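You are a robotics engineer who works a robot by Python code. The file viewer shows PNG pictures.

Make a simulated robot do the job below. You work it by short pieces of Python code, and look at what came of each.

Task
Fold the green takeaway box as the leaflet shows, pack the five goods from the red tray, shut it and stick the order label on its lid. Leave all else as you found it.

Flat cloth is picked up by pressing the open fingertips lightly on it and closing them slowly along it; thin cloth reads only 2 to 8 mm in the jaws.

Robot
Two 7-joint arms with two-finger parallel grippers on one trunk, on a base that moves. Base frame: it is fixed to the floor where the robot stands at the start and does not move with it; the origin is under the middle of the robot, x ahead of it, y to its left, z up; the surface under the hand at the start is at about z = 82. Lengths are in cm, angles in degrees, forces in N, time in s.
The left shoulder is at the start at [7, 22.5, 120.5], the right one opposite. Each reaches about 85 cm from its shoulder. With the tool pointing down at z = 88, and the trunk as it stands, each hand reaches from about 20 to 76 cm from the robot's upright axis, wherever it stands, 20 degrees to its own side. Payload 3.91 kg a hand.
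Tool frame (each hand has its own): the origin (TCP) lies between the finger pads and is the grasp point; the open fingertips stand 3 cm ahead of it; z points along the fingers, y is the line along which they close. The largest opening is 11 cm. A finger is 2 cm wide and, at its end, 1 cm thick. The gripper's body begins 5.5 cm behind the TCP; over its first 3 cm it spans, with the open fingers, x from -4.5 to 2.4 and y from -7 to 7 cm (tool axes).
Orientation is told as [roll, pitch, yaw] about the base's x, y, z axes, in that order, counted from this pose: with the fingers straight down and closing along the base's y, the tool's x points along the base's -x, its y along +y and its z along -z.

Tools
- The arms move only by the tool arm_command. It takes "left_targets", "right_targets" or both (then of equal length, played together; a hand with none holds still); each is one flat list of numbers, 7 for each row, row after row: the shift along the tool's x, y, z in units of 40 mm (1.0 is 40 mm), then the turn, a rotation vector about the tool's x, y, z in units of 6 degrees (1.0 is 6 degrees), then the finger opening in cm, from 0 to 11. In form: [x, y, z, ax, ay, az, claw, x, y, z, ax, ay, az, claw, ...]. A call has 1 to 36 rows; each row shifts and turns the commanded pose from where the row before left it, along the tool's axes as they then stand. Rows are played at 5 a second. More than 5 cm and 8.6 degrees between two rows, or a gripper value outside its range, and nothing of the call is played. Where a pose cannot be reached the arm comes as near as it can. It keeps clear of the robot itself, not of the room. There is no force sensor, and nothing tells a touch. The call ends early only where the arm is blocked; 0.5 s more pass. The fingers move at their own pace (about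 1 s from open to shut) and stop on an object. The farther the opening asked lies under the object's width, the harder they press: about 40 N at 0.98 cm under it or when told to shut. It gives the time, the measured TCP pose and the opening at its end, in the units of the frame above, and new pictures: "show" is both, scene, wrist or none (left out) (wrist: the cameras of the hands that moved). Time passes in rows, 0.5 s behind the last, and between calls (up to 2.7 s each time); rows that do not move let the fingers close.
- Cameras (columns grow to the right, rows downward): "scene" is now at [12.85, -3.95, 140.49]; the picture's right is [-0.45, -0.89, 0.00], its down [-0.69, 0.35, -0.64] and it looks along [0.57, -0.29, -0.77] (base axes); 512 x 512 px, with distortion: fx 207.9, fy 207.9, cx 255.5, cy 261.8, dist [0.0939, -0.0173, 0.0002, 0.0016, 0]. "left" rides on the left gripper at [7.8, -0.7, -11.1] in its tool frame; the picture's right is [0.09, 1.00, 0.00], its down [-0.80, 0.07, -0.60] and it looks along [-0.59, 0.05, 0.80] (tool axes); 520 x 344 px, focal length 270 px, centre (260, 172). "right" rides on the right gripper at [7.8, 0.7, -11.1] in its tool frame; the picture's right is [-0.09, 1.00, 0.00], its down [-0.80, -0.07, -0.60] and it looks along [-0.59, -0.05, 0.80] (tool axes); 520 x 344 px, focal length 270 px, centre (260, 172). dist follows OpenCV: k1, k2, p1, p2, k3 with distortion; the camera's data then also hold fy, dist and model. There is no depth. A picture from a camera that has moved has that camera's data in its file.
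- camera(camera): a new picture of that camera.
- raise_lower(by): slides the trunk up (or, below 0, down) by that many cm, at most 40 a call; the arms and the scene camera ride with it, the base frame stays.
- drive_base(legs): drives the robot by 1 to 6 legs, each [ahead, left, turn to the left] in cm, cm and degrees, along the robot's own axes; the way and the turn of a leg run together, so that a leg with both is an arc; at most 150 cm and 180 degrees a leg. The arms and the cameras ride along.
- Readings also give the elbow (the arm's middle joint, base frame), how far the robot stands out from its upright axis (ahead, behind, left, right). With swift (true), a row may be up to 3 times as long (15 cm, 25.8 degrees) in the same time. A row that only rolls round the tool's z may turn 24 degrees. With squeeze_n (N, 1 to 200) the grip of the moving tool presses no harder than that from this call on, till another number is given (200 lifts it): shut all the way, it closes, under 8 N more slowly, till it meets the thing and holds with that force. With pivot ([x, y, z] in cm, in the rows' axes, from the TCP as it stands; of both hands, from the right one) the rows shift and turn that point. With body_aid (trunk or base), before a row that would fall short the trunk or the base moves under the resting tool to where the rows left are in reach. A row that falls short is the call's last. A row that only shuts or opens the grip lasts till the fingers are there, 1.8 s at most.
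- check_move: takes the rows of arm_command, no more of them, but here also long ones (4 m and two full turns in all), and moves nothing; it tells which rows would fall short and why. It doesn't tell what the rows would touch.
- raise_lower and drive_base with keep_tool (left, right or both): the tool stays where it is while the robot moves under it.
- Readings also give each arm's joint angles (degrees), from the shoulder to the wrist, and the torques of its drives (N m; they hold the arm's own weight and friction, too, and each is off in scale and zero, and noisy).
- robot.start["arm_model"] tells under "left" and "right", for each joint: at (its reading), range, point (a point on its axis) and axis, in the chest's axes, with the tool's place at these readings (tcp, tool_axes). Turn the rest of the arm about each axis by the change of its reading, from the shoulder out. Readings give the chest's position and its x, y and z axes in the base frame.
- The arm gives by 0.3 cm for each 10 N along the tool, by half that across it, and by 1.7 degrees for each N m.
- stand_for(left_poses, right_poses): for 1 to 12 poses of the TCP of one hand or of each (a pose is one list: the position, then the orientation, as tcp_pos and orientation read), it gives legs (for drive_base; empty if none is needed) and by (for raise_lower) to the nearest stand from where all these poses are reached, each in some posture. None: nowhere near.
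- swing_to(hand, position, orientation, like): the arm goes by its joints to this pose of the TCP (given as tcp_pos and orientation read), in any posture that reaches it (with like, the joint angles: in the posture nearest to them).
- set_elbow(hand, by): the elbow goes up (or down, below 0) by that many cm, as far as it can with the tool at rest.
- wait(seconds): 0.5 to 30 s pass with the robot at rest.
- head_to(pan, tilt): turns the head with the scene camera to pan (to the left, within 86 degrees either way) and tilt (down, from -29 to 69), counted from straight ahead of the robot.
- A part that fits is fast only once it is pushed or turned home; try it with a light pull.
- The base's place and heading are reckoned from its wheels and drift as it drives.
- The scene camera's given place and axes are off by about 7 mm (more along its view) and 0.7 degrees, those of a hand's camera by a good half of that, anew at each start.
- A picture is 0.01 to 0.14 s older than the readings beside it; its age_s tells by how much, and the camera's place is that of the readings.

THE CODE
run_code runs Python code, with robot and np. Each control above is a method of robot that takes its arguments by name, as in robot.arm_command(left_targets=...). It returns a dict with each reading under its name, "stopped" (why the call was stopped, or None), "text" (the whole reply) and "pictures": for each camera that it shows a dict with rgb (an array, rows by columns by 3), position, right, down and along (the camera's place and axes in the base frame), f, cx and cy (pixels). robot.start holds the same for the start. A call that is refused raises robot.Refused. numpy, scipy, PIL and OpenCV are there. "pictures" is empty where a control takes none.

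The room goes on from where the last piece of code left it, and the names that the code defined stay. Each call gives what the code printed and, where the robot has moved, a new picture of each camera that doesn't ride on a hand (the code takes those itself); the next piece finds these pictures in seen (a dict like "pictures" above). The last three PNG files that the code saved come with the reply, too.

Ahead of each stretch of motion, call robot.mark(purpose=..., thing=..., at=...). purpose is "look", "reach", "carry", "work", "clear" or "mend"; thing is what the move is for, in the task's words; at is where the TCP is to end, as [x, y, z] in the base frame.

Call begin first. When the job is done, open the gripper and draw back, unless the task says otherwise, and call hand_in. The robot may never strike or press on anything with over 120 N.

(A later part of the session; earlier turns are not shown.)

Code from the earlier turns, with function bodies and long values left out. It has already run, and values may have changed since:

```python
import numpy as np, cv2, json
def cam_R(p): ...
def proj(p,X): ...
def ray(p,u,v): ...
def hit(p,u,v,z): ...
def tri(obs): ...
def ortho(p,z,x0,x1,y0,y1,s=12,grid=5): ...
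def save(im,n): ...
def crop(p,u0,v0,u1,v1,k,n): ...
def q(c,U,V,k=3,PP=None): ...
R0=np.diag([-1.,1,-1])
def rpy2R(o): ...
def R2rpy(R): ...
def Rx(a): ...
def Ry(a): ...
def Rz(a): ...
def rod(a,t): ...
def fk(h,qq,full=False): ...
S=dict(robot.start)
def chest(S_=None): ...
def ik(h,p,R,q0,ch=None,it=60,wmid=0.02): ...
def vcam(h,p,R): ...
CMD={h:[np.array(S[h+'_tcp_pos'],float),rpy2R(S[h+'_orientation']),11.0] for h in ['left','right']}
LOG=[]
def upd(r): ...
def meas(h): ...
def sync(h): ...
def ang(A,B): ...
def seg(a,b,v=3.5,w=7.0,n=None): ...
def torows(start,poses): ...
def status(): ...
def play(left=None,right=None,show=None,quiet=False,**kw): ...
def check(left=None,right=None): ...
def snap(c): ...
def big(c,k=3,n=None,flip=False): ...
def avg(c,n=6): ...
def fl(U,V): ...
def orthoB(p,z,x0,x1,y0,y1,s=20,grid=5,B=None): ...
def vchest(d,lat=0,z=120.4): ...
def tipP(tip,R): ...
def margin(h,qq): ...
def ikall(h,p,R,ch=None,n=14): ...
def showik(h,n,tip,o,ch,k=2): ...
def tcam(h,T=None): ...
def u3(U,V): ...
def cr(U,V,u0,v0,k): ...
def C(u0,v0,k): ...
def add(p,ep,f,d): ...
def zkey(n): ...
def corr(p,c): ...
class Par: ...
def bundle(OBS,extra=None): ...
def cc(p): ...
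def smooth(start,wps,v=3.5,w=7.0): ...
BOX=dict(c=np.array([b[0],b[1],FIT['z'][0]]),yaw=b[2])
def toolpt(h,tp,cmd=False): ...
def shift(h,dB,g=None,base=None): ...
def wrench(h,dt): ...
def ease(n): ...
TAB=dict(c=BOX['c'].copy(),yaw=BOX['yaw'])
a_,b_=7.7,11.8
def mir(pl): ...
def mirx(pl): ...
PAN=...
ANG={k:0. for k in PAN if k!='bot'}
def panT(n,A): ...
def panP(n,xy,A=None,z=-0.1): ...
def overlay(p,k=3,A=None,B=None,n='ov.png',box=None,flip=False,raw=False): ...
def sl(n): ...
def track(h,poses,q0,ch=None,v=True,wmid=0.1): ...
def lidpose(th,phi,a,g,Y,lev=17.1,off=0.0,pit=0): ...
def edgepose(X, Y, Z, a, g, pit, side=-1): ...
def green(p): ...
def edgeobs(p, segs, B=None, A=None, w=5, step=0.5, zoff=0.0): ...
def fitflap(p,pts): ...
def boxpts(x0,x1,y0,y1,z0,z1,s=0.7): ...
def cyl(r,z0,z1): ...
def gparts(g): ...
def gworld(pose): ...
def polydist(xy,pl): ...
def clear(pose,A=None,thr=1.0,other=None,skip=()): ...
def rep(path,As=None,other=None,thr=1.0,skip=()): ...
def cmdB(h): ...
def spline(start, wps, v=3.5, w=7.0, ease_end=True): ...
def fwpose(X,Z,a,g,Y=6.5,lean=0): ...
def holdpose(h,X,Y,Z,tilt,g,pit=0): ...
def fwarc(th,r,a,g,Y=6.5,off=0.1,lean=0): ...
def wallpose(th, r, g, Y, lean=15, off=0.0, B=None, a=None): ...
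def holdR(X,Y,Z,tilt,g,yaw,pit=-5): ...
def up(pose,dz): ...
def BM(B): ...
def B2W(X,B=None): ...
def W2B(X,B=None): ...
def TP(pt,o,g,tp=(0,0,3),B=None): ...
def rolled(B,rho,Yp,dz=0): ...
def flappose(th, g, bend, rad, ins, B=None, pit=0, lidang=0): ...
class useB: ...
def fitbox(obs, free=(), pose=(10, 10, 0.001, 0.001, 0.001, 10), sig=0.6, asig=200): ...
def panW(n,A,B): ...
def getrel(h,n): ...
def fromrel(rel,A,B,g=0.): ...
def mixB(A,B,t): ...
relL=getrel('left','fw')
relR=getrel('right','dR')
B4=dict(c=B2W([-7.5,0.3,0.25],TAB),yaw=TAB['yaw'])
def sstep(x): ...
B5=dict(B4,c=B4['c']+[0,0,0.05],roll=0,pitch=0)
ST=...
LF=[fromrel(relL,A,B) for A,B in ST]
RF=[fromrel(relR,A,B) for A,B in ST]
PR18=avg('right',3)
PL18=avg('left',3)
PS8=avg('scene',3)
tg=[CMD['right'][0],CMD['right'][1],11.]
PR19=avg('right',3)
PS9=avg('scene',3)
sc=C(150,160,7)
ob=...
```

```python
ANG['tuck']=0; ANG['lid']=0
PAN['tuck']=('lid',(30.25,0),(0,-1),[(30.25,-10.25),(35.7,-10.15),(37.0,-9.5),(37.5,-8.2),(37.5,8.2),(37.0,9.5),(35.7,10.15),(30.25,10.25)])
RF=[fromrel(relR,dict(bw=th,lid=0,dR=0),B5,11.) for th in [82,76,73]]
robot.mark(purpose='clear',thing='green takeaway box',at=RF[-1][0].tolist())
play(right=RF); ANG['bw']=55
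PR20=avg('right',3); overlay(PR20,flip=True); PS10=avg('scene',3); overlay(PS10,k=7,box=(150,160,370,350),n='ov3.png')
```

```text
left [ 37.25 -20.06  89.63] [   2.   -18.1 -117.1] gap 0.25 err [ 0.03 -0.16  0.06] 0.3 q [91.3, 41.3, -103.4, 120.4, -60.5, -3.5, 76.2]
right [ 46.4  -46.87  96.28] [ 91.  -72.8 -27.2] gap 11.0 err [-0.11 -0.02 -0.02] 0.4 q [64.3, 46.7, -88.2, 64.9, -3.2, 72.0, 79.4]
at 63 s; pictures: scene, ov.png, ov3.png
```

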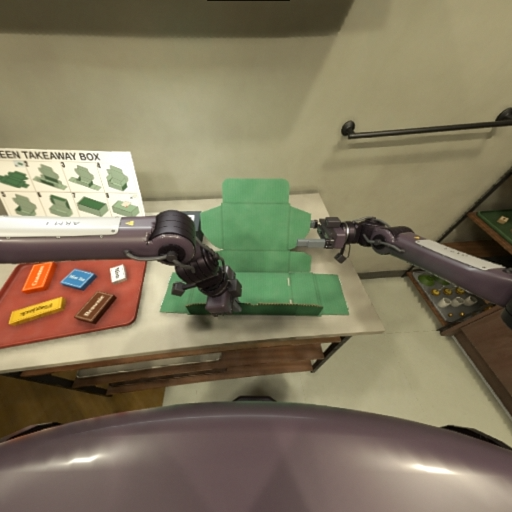

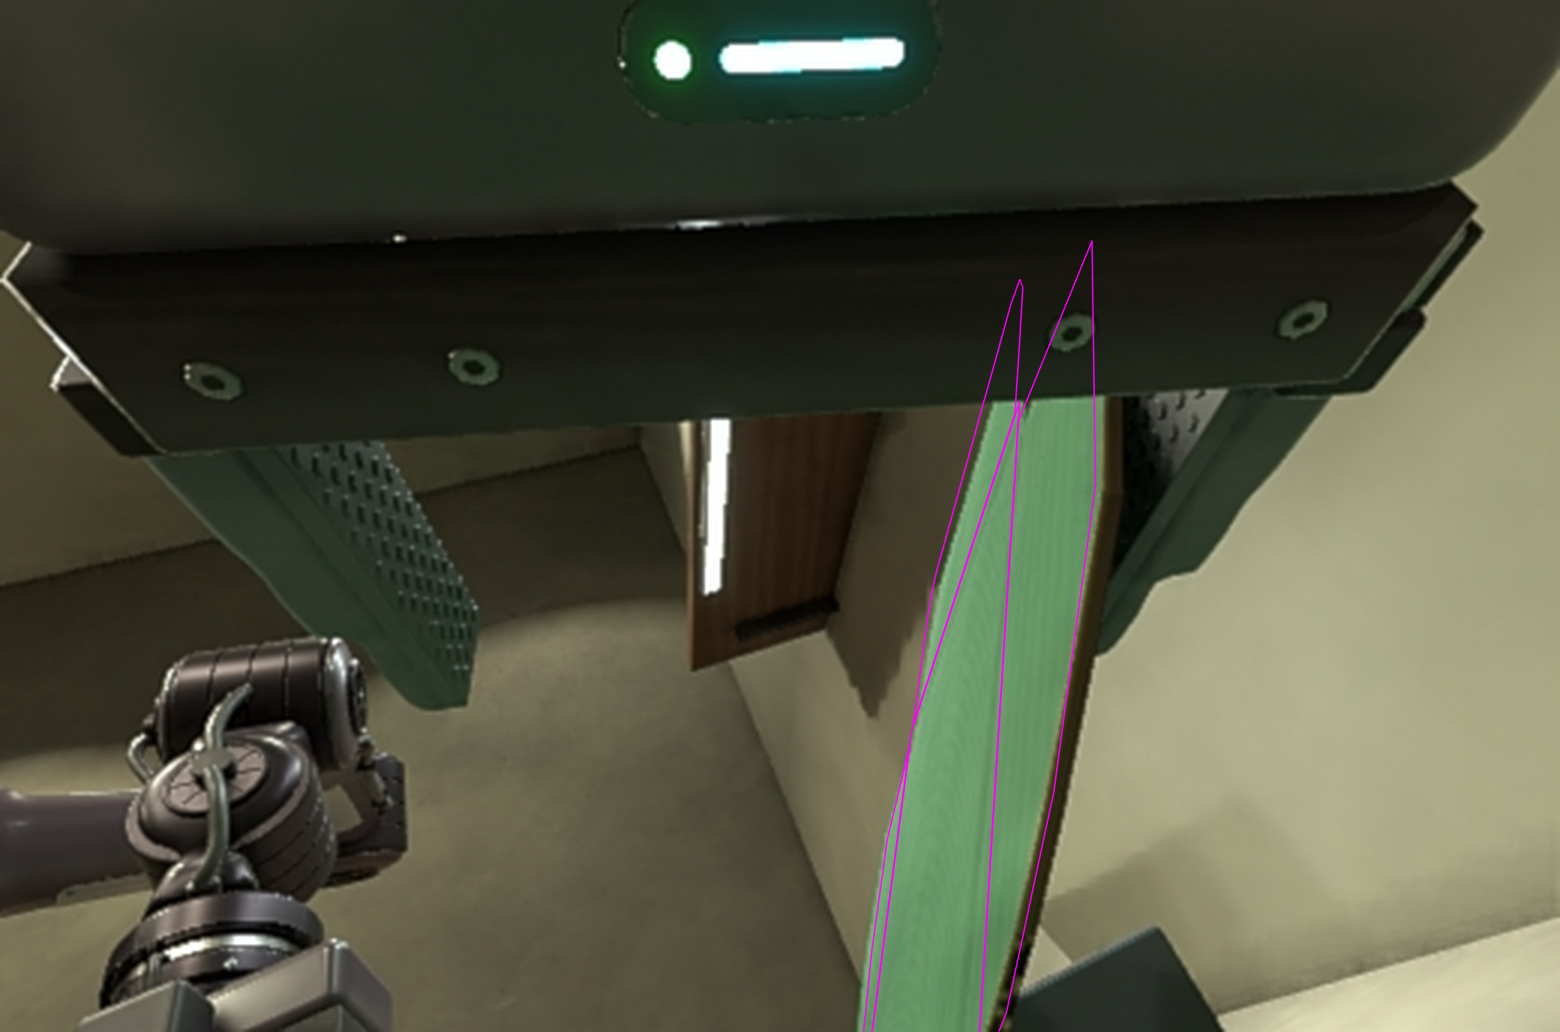

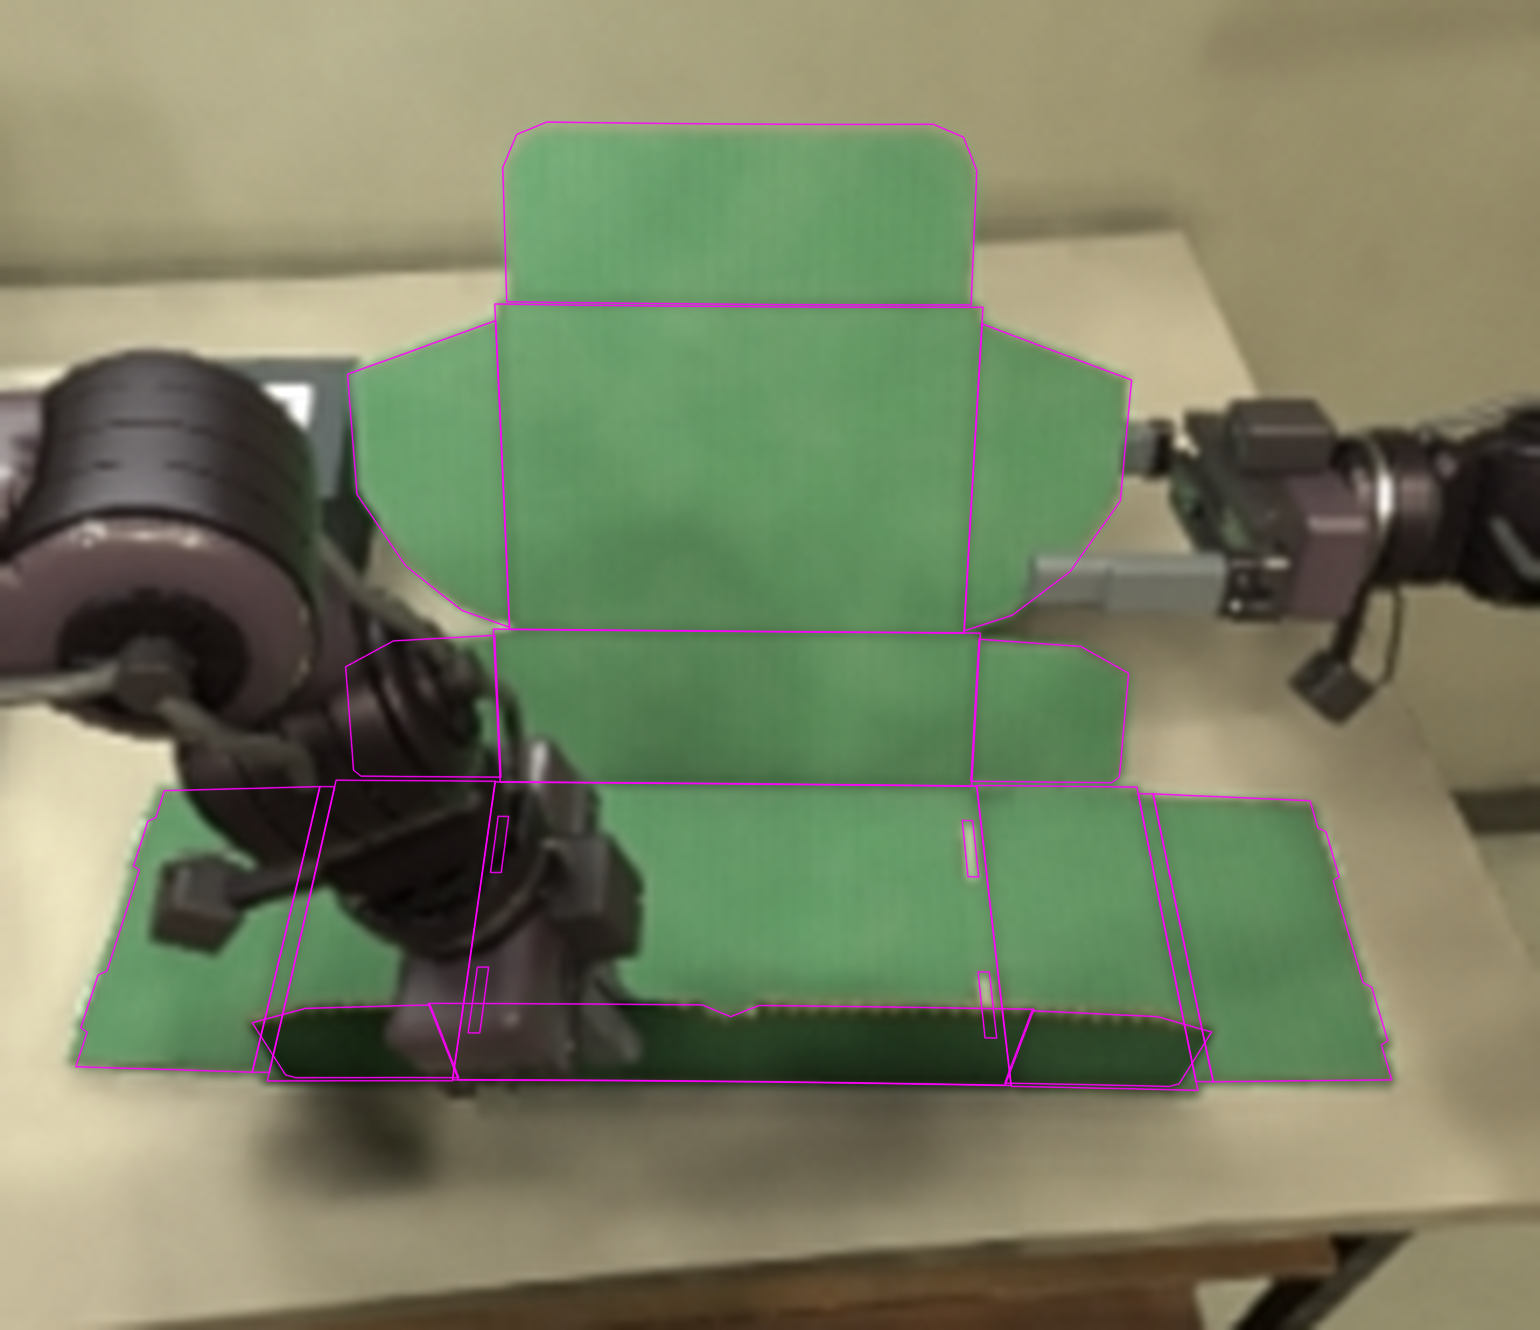

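```python
tg=[CMD['left'][0],CMD['left'][1],9.]
robot.mark(purpose='clear',thing='green takeaway box',at=tg[0].tolist())
play(left=[[tg[0],tg[1],2.5],[tg[0],tg[1],5.5],tg]); ANG['fw']=70
PL21=avg('left',3); overlay(PL21,flip=True); PS11=avg('scene',3); overlay(PS11,k=7,box=(150,160,370,350),n='ov3.png')
```

```text
left [ 37.22 -19.88  89.48] [   2.4  -18.5 -116.8] gap 8.95 err [ 0.    0.02 -0.09] 0.4 q [91.0, 41.7, -103.4, 120.8, -59.9, -4.2, 76.4]
right [ 46.41 -46.85  96.27] [ 91.  -72.9 -27. ] gap 11.0 err [-0.1   0.   -0.03] 0.3 q [64.3, 46.8, -88.2, 65.0, -3.2, 71.9, 79.4]
at 64 s; pictures: scene, ov.png, ov3.png
```

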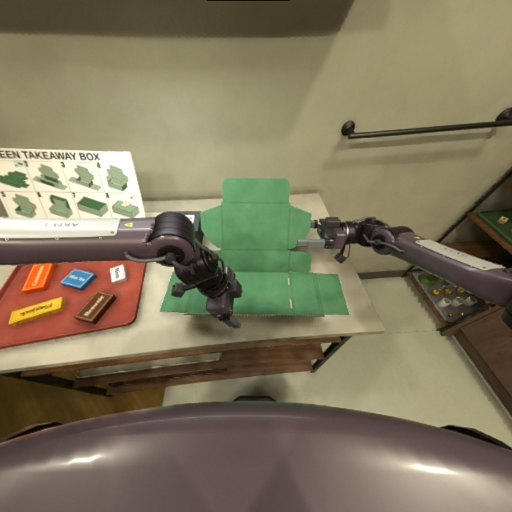

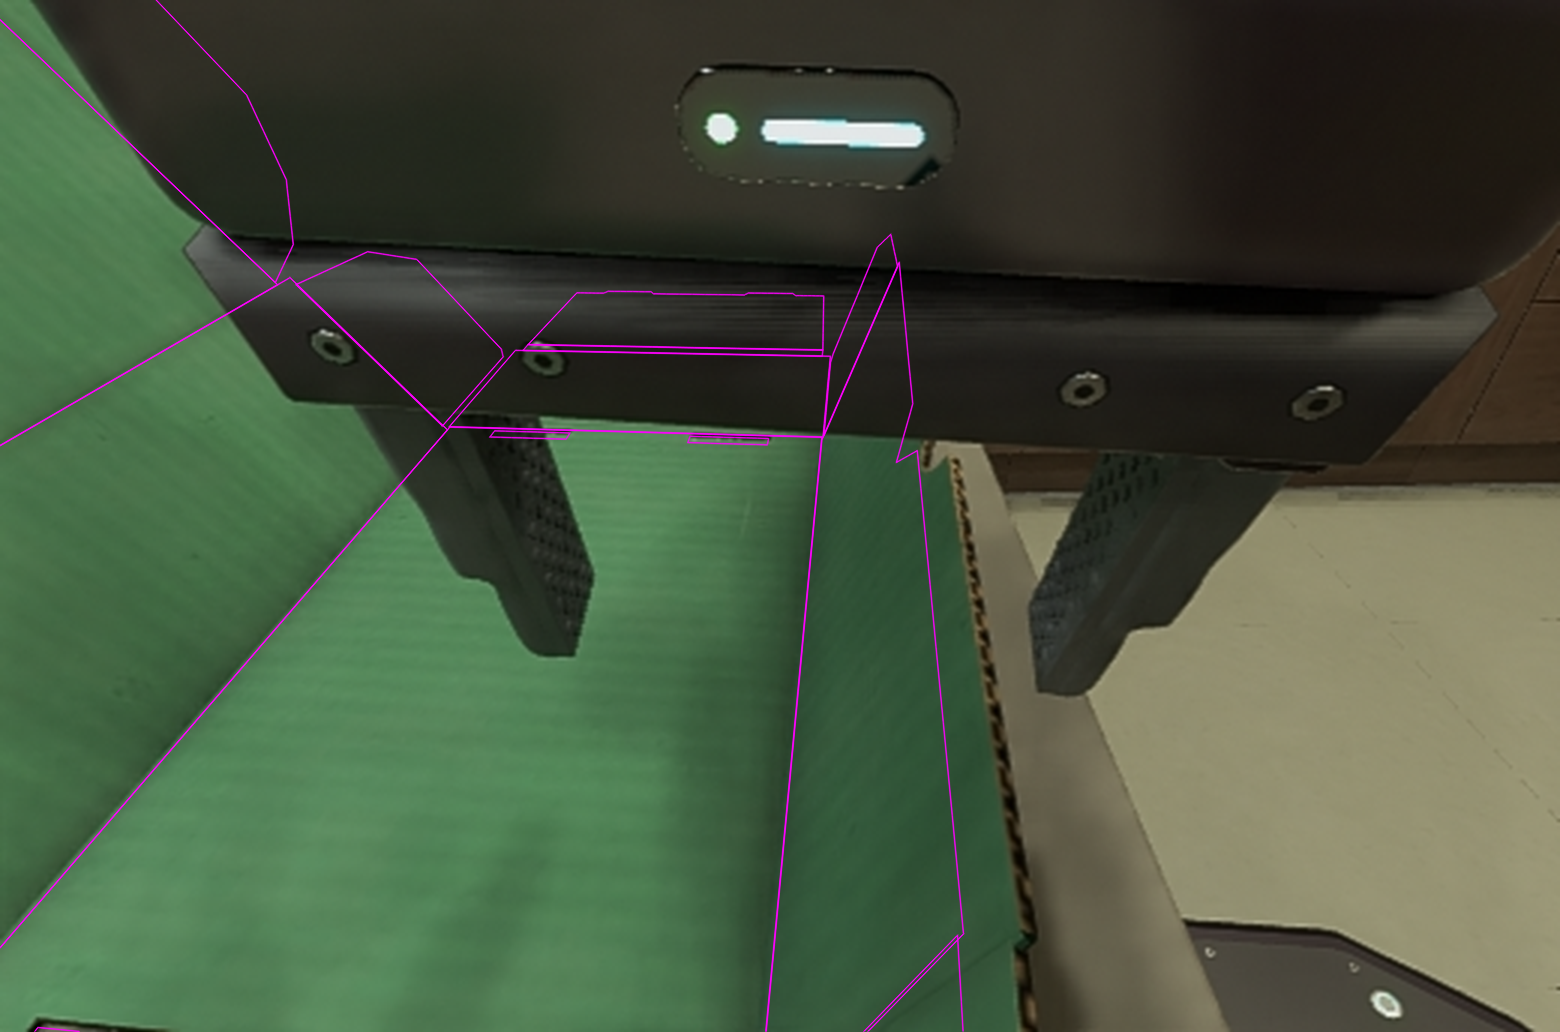

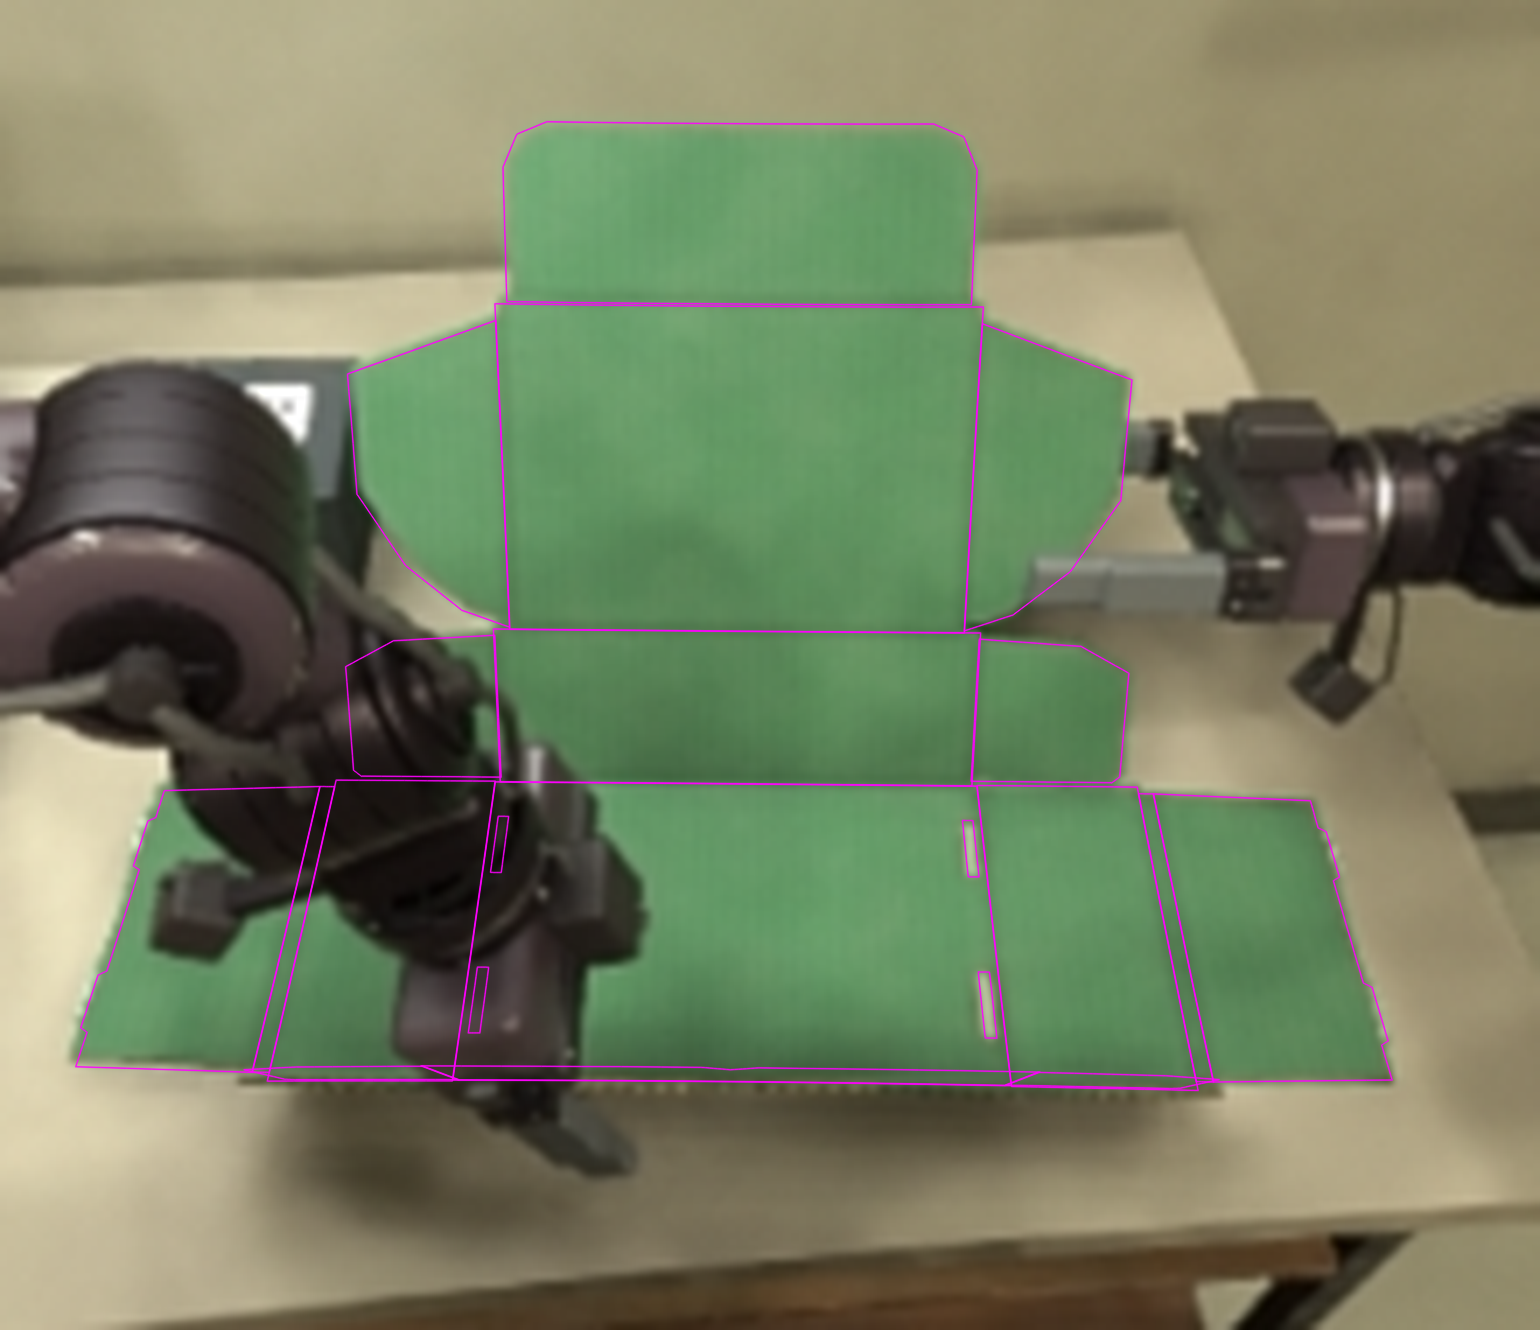

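```python
ANG['fw']=62.5; ANG['bw']=54.5; ANG['dR']=0
RF=[flappose(54.5+18.5*g/11+0.3,g,0,14.8,i) for g,i in [(8.8,0.4),(6.6,-0.1),(4.4,-0.6),(2.2,-1.0),(0,-1.1),(0,-1.1)]]
print(toolpt('left',(0,-4.5,3.05),True))
def lipW(th,r,a,g,Y=4.5,lean=18,off=0.15):
    # the near finger's lower lip corner on the front wall's outer face
    t=np.radians(th)
    return TP([-a_-r*np.cos(t)-off*np.sin(t),Y,-0.1+r*np.sin(t)-off*np.cos(t)],Ry(-a)@Rx(-lean)@Rz(-90)@R0,g,(0.9*np.clip((th-90)/60,0,1),-g/2,3.05))
LA=[lipW(60,5.7,4,8,off=0.5),lipW(60,5.9,8,7,off=0.3)]
LB=[lipW(t,r,a,6) for t,r,a in [(66,6.0,12),(78,6,14),(90,6,15),(102,6,15),(114,6,15),(126,6,15),(137,6,15),(146,6,15)]]
LC=[lipW(t,6,15,6) for t in [155,163,169]]
rep(LB+LC,[dict(fw=t) for t in [66,78,90,102,114,126,137,146,155,163,169]],other=RF[-1],thr=1.5,skip=['fw'])
check(left=LA+LB+LC); check(right=RF)
robot.mark(purpose='reach',thing='green takeaway box',at=RF[-1][0].tolist())
play(right=RF,left=[list(CMD['left'])]*4+LA)
robot.mark(purpose='work',thing='green takeaway box',at=LC[-1][0].tolist())
play(left=LB); ANG['fw']=146
PL22=avg('left',3); overlay(PL22,flip=True); PS12=avg('scene',3); overlay(PS12,k=7,box=(150,160,370,350),n='ov3.png')
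```

```text
[-12.72839402   4.44642022   4.2660514 ]
  10 f-/bot 0.9, f-/table 1.1
every row is in reach
every row is in reach
left [ 37.74 -20.21  90.38] [   8.3  -17.7 -119. ] gap 6.97 err [ 0.07 -0.1  -0.09] 0.2 q [92.1, 42.4, -103.2, 123.7, -60.0, -9.5, 76.4]
right [ 51.26 -47.17  94.28] [ 90.2 -54.6 -26.5] gap 0.26 err [ 0.16 -0.05  0.04] 0.3 q [65.0, 33.8, -86.8, 45.9, -11.5, 77.5, 90.7]
left [ 43.5  -23.63  89.97] [  14.6  -17.  -121.4] gap 6.04 err [-0.18  0.37  0.51] 1.2 q [92.8, 38.1, -105.2, 112.6, -55.4, -10.7, 68.2]
right [ 51.07 -47.36  94.49] [ 90.7 -54.9 -27.5] gap 0.26 err [-0.03 -0.24  0.25] 0.6 q [64.6, 34.2, -87.8, 46.3, -5.2, 77.3, 95.8]
at 69 s; pictures: scene, ov.png, ov3.png
```

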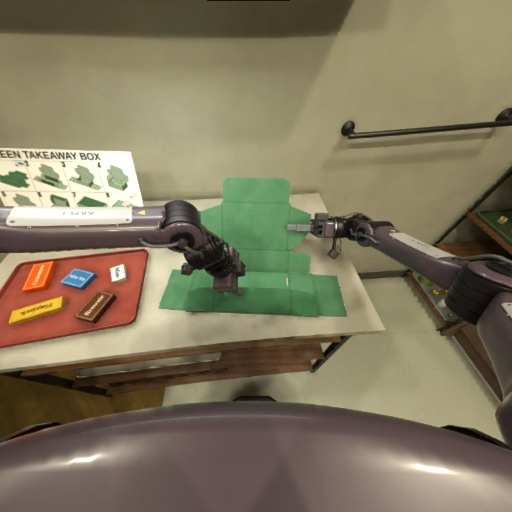

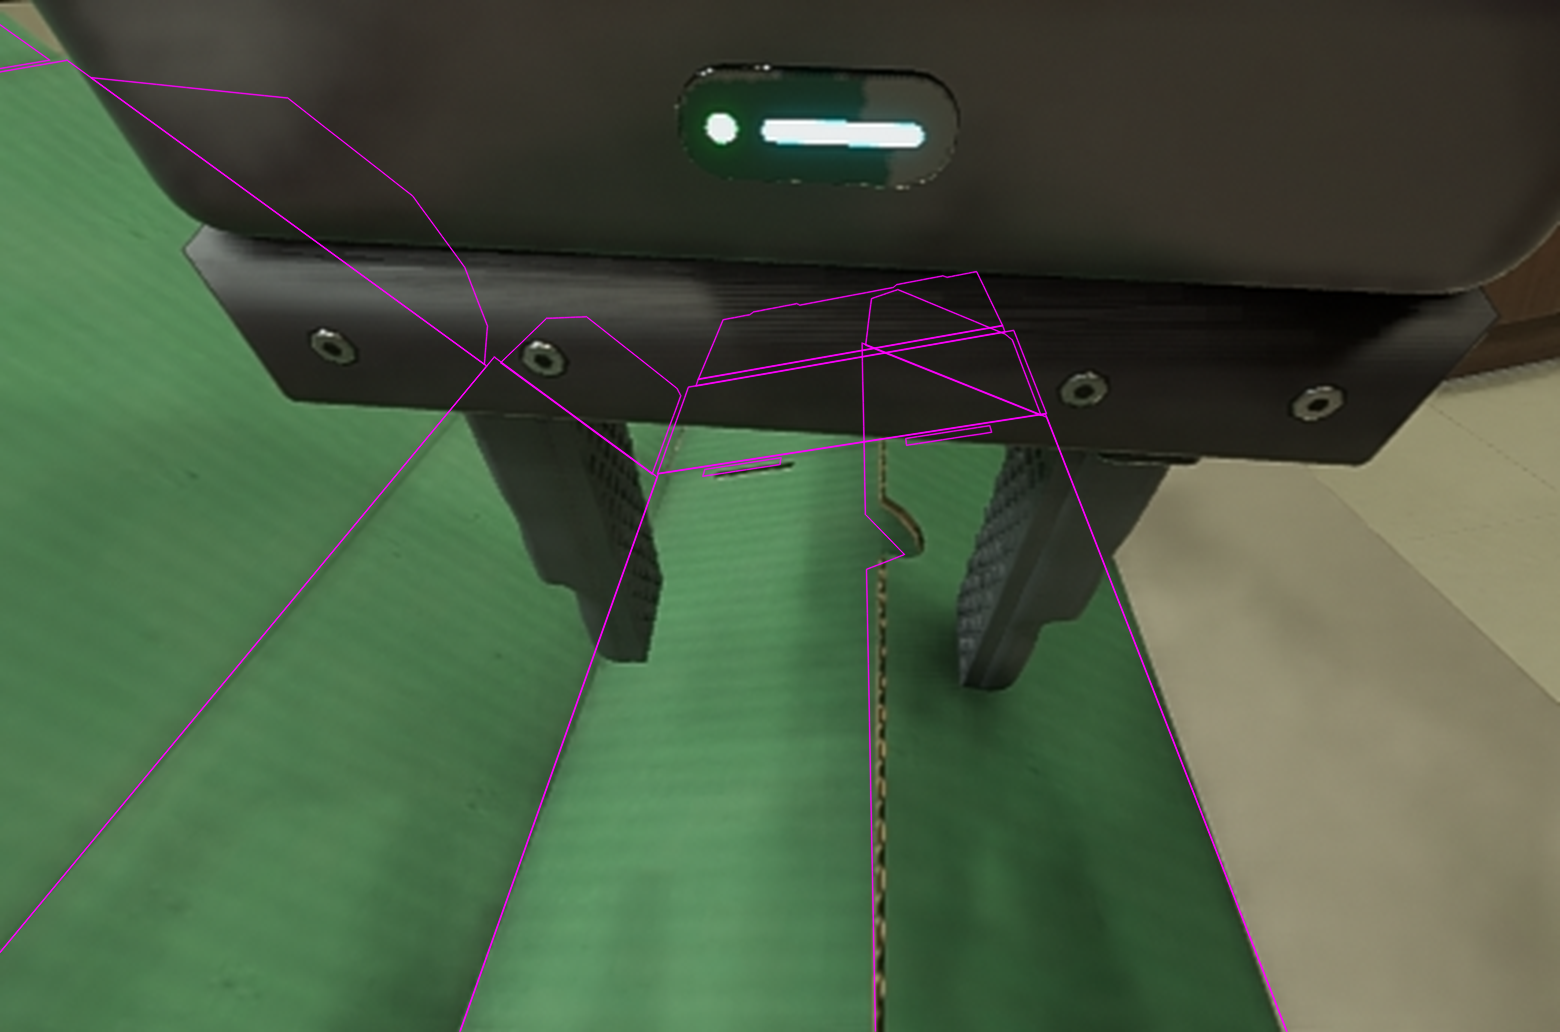

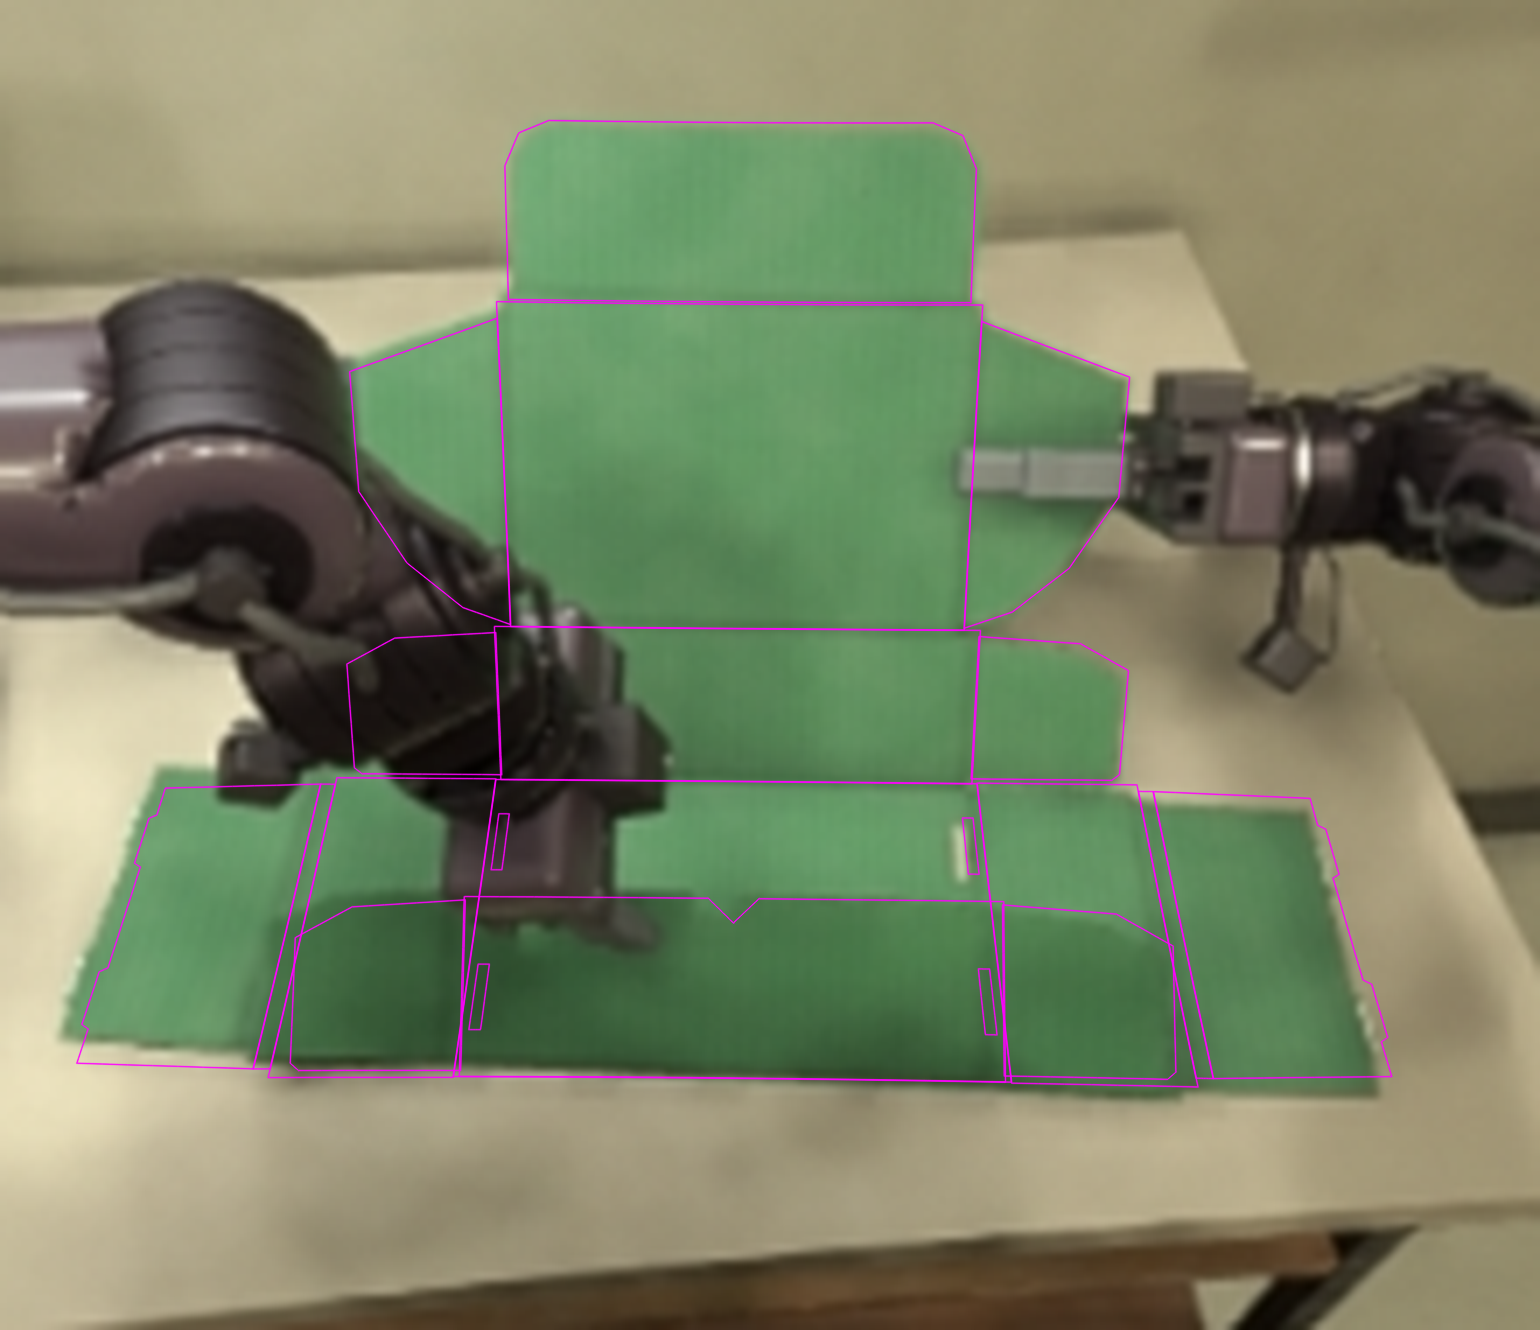

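```python
import inspect
print(status())
print(BOX, TAB, ANG, a_, b_)
for k,v in PAN.items(): print(k,v)
print(S.keys())
```

```text
left [ 43.5  -23.63  89.97] [  14.6  -17.  -121.4] gap 6.04 err [-0.18  0.37  0.51] 1.2 q [92.8, 38.1, -105.2, 112.6, -55.4, -10.7, 68.2]
right [ 51.07 -47.36  94.49] [ 90.7 -54.9 -27.5] gap 0.26 err [-0.03 -0.24  0.25] 0.6 q [64.6, 34.2, -87.8, 46.3, -5.2, 77.3, 95.8]
None
{'yaw': np.float64(-26.511213869691495), 'roll': np.float64(6.512432059008474e-06), 'c': array([ 42.26062142, -28.47963744,  82.24848241]), 'pitch': np.float64(-3.4746144687367053e-06)} {'c': array([ 48.76447427, -31.99627301,  82.24845655]), 'yaw': np.float64(-26.17330351753156)} {'fw': 146, 'bw': 54.5, 'lid': 0, 'tuck': 0, 'dL': 0.0, 'dR': 0, 'eBL': 0.0, 'eBR': 0.0, 'eFL': 0.0, 'eFR': 0.0, 'oL': 0.0, 'sL': 0.0, 'iL': 0.0, 'oR': 0.0, 'sR': 0.0, 'iR': 0.0} 7.7 11.8
bot (None, None, None, [(-7.7, -11.8), (-7.7, 11.8), (7.7, 11.8), (7.7, -11.8)])
fw ('bot', (-7.7, 0), (0, 1), [(-7.7, -11.55), (-15.24, -11.55), (-15.24, -1.09), (-14.2, 0), (-15.24, 1.09), (-15.24, 11.55), (-7.7, 11.55)])
bw ('bot', (7.7, 0), (0, -1), [(7.7, -11.55), (15.4, -11.55), (15.4, 11.55), (7.7, 11.55)])
lid ('bw', (15.4, 0), (0, -1), [(15.4, -10.78), (30.15, -10.78), (30.15, 10.78), (15.4, 10.78)])
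tuck ('lid', (30.25, 0), (0, -1), [(30.25, -10.25), (35.7, -10.15), (37.0, -9.5), (37.5, -8.2), (37.5, 8.2), (37.0, 9.5), (35.7, 10.15), (30.25, 10.25)])
dL ('lid', (0, 10.78), (1, 0), [(15.5, 10.78), (16.3, 13.0), (18.4, 15.5), (21.7, 17.5), (27.05, 17.5), (29.45, 10.78)])
dR ('lid', (0, -10.78), (-1, 0), [(15.5, -10.78), (16.3, -13.0), (18.4, -15.5), (21.7, -17.5), (27.05, -17.5), (29.45, -10.78)])
eBL ('bw', (0, 11.5), (1, 0), [(7.95, 11.5), (7.95, 18.3), (8.25, 18.65), (13.48, 18.65), (14.78, 16.3), (15.1, 11.5)])
eBR ('bw', (0, -11.5), (-1, 0), [(7.95, -11.5), (7.95, -18.3), (8.25, -18.65), (13.48, -18.65), (14.78, -16.3), (15.1, -11.5)])
eFL ('fw', (0, 11.5), (1, 0), [(-7.95, 11.5), (-7.95, 18.3), (-8.25, 18.65), (-13.48, 18.65), (-14.78, 16.3), (-15.1, 11.5)])
eFR ('fw', (0, -11.5), (-1, 0), [(-7.95, -11.5), (-7.95, -18.3), (-8.25, -18.65), (-13.48, -18.65), (-14.78, -16.3), (-15.1, -11.5)])
oL ('bot', (0, 11.8), (1, 0), [(-7.74, 11.8), (-7.74, 19.54), (7.74, 19.54), (7.74, 11.8)])
sL ('oL', (0, 19.54), (1, 0), [(-7.35, 19.54), (-7.35, 20.25), (7.35, 20.25), (7.35, 19.54)])
iL ('sL', (0, 20.25), (1, 0), [(-7.35, 20.25), (-7.06, 27.6), (-5.5, 27.6), (-5.3, 27.92), (-2.8, 27.92), (-2.6, 27.6), (2.6, 27.6), (2.8, 27.92), (5.3, 27.92), (5.5, 27.6), (7.06, 27.6), (7.35, 20.25)])
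oR ('bot', (0, -11.8), (-1, 0), [(-7.74, -11.8), (-7.74, -19.54), (7.74, -19.54), (7.74, -11.8)])
sR ('oR', (0, -19.54), (-1, 0), [(-7.35, -19.54), (-7.35, -20.25), (7.35, -20.25), (7.35, -19.54)])
iR ('sR', (0, -20.25), (-1, 0), [(-7.35, -20.25), (-7.06, -27.6), (-5.5, -27.6), (-5.3, -27.92), (-2.8, -27.92), (-2.6, -27.6), (2.6, -27.6), (2.8, -27.92), (5.3, -27.92), (5.5, -27.6), (7.06, -27.6), (7.35, -20.25)])
dict_keys(['stopped', 'text', 'clock', 'left_tcp_pos', 'left_orientation', 'left_finger_gap', 'left_joint angles', 'left_joint torques', 'left_elbow', 'right_tcp_pos', 'right_orientation', 'right_finger_gap', 'right_joint angles', 'right_joint torques', 'right_elbow', 'trunk travel left (down, up)', 'robot x, y, heading', 'stands out', 'chest position', 'chest axes', 'head pan, tilt', 'pictures', 'arm_model', "left joints allow a turn about the tool's z of", "right joints allow a turn about the tool's z of"])
at 69 s; pictures: none, as the robot has not moved
```

```python
PS13=avg('scene',6); PL23=avg('left',4); PR23=avg('right',4)
overlay(PS13,k=7,box=(150,160,370,350),n='ov_s.png')
overlay(PL23,k=3,flip=True,n='ov_l.png')
overlay(PR23,k=3,flip=True,n='ov_r.png')
print(S['text'])
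print(len(LOG), type(LOG[-1]))
```

```text
clock: 68.2
left_tcp_pos: [43.5, -23.63, 89.97]
left_orientation: [14.6, -17.0, -121.4]
left_finger_gap: 6.04
left_joint angles: [92.8, 38.1, -105.2, 112.6, -55.4, -10.7, 68.2]
left_joint torques: [12.98, -1.31, 8.47, -3.7, 1.39, -1.47, -0.13]
left_elbow: [45.89, 13.75, 121.2]
right_tcp_pos: [51.07, -47.36, 94.49]
right_orientation: [90.7, -54.9, -27.5]
right_finger_gap: 0.26
right_joint angles: [64.6, 34.2, -87.8, 46.3, -5.2, 77.3, 95.8]
right_joint torques: [17.77, 0.47, 3.24, 2.16, 0.27, 0.4, -0.09]
right_elbow: [11.0, -55.31, 109.5]
left joints allow a turn about the tool's z of: [260.0, -110.0]
trunk travel left (down, up): [-70.0, 24.0]
robot x, y, heading: [-0.02, -7.71, -25.9]
stands out: [69.1, 26.5, 46.5, 44.0]
chest position: [0.43, -7.93, 120.61]
chest axes: [[0.8979, -0.4402, -0.0018], [0.4402, 0.8979, 0.0004], [0.0015, -0.0011, 1.0]]
head pan, tilt: [0.0, 51.9]
30 <class 'dict'>
at 70 s; pictures: ov_s.png, ov_l.png, ov_r.png
```

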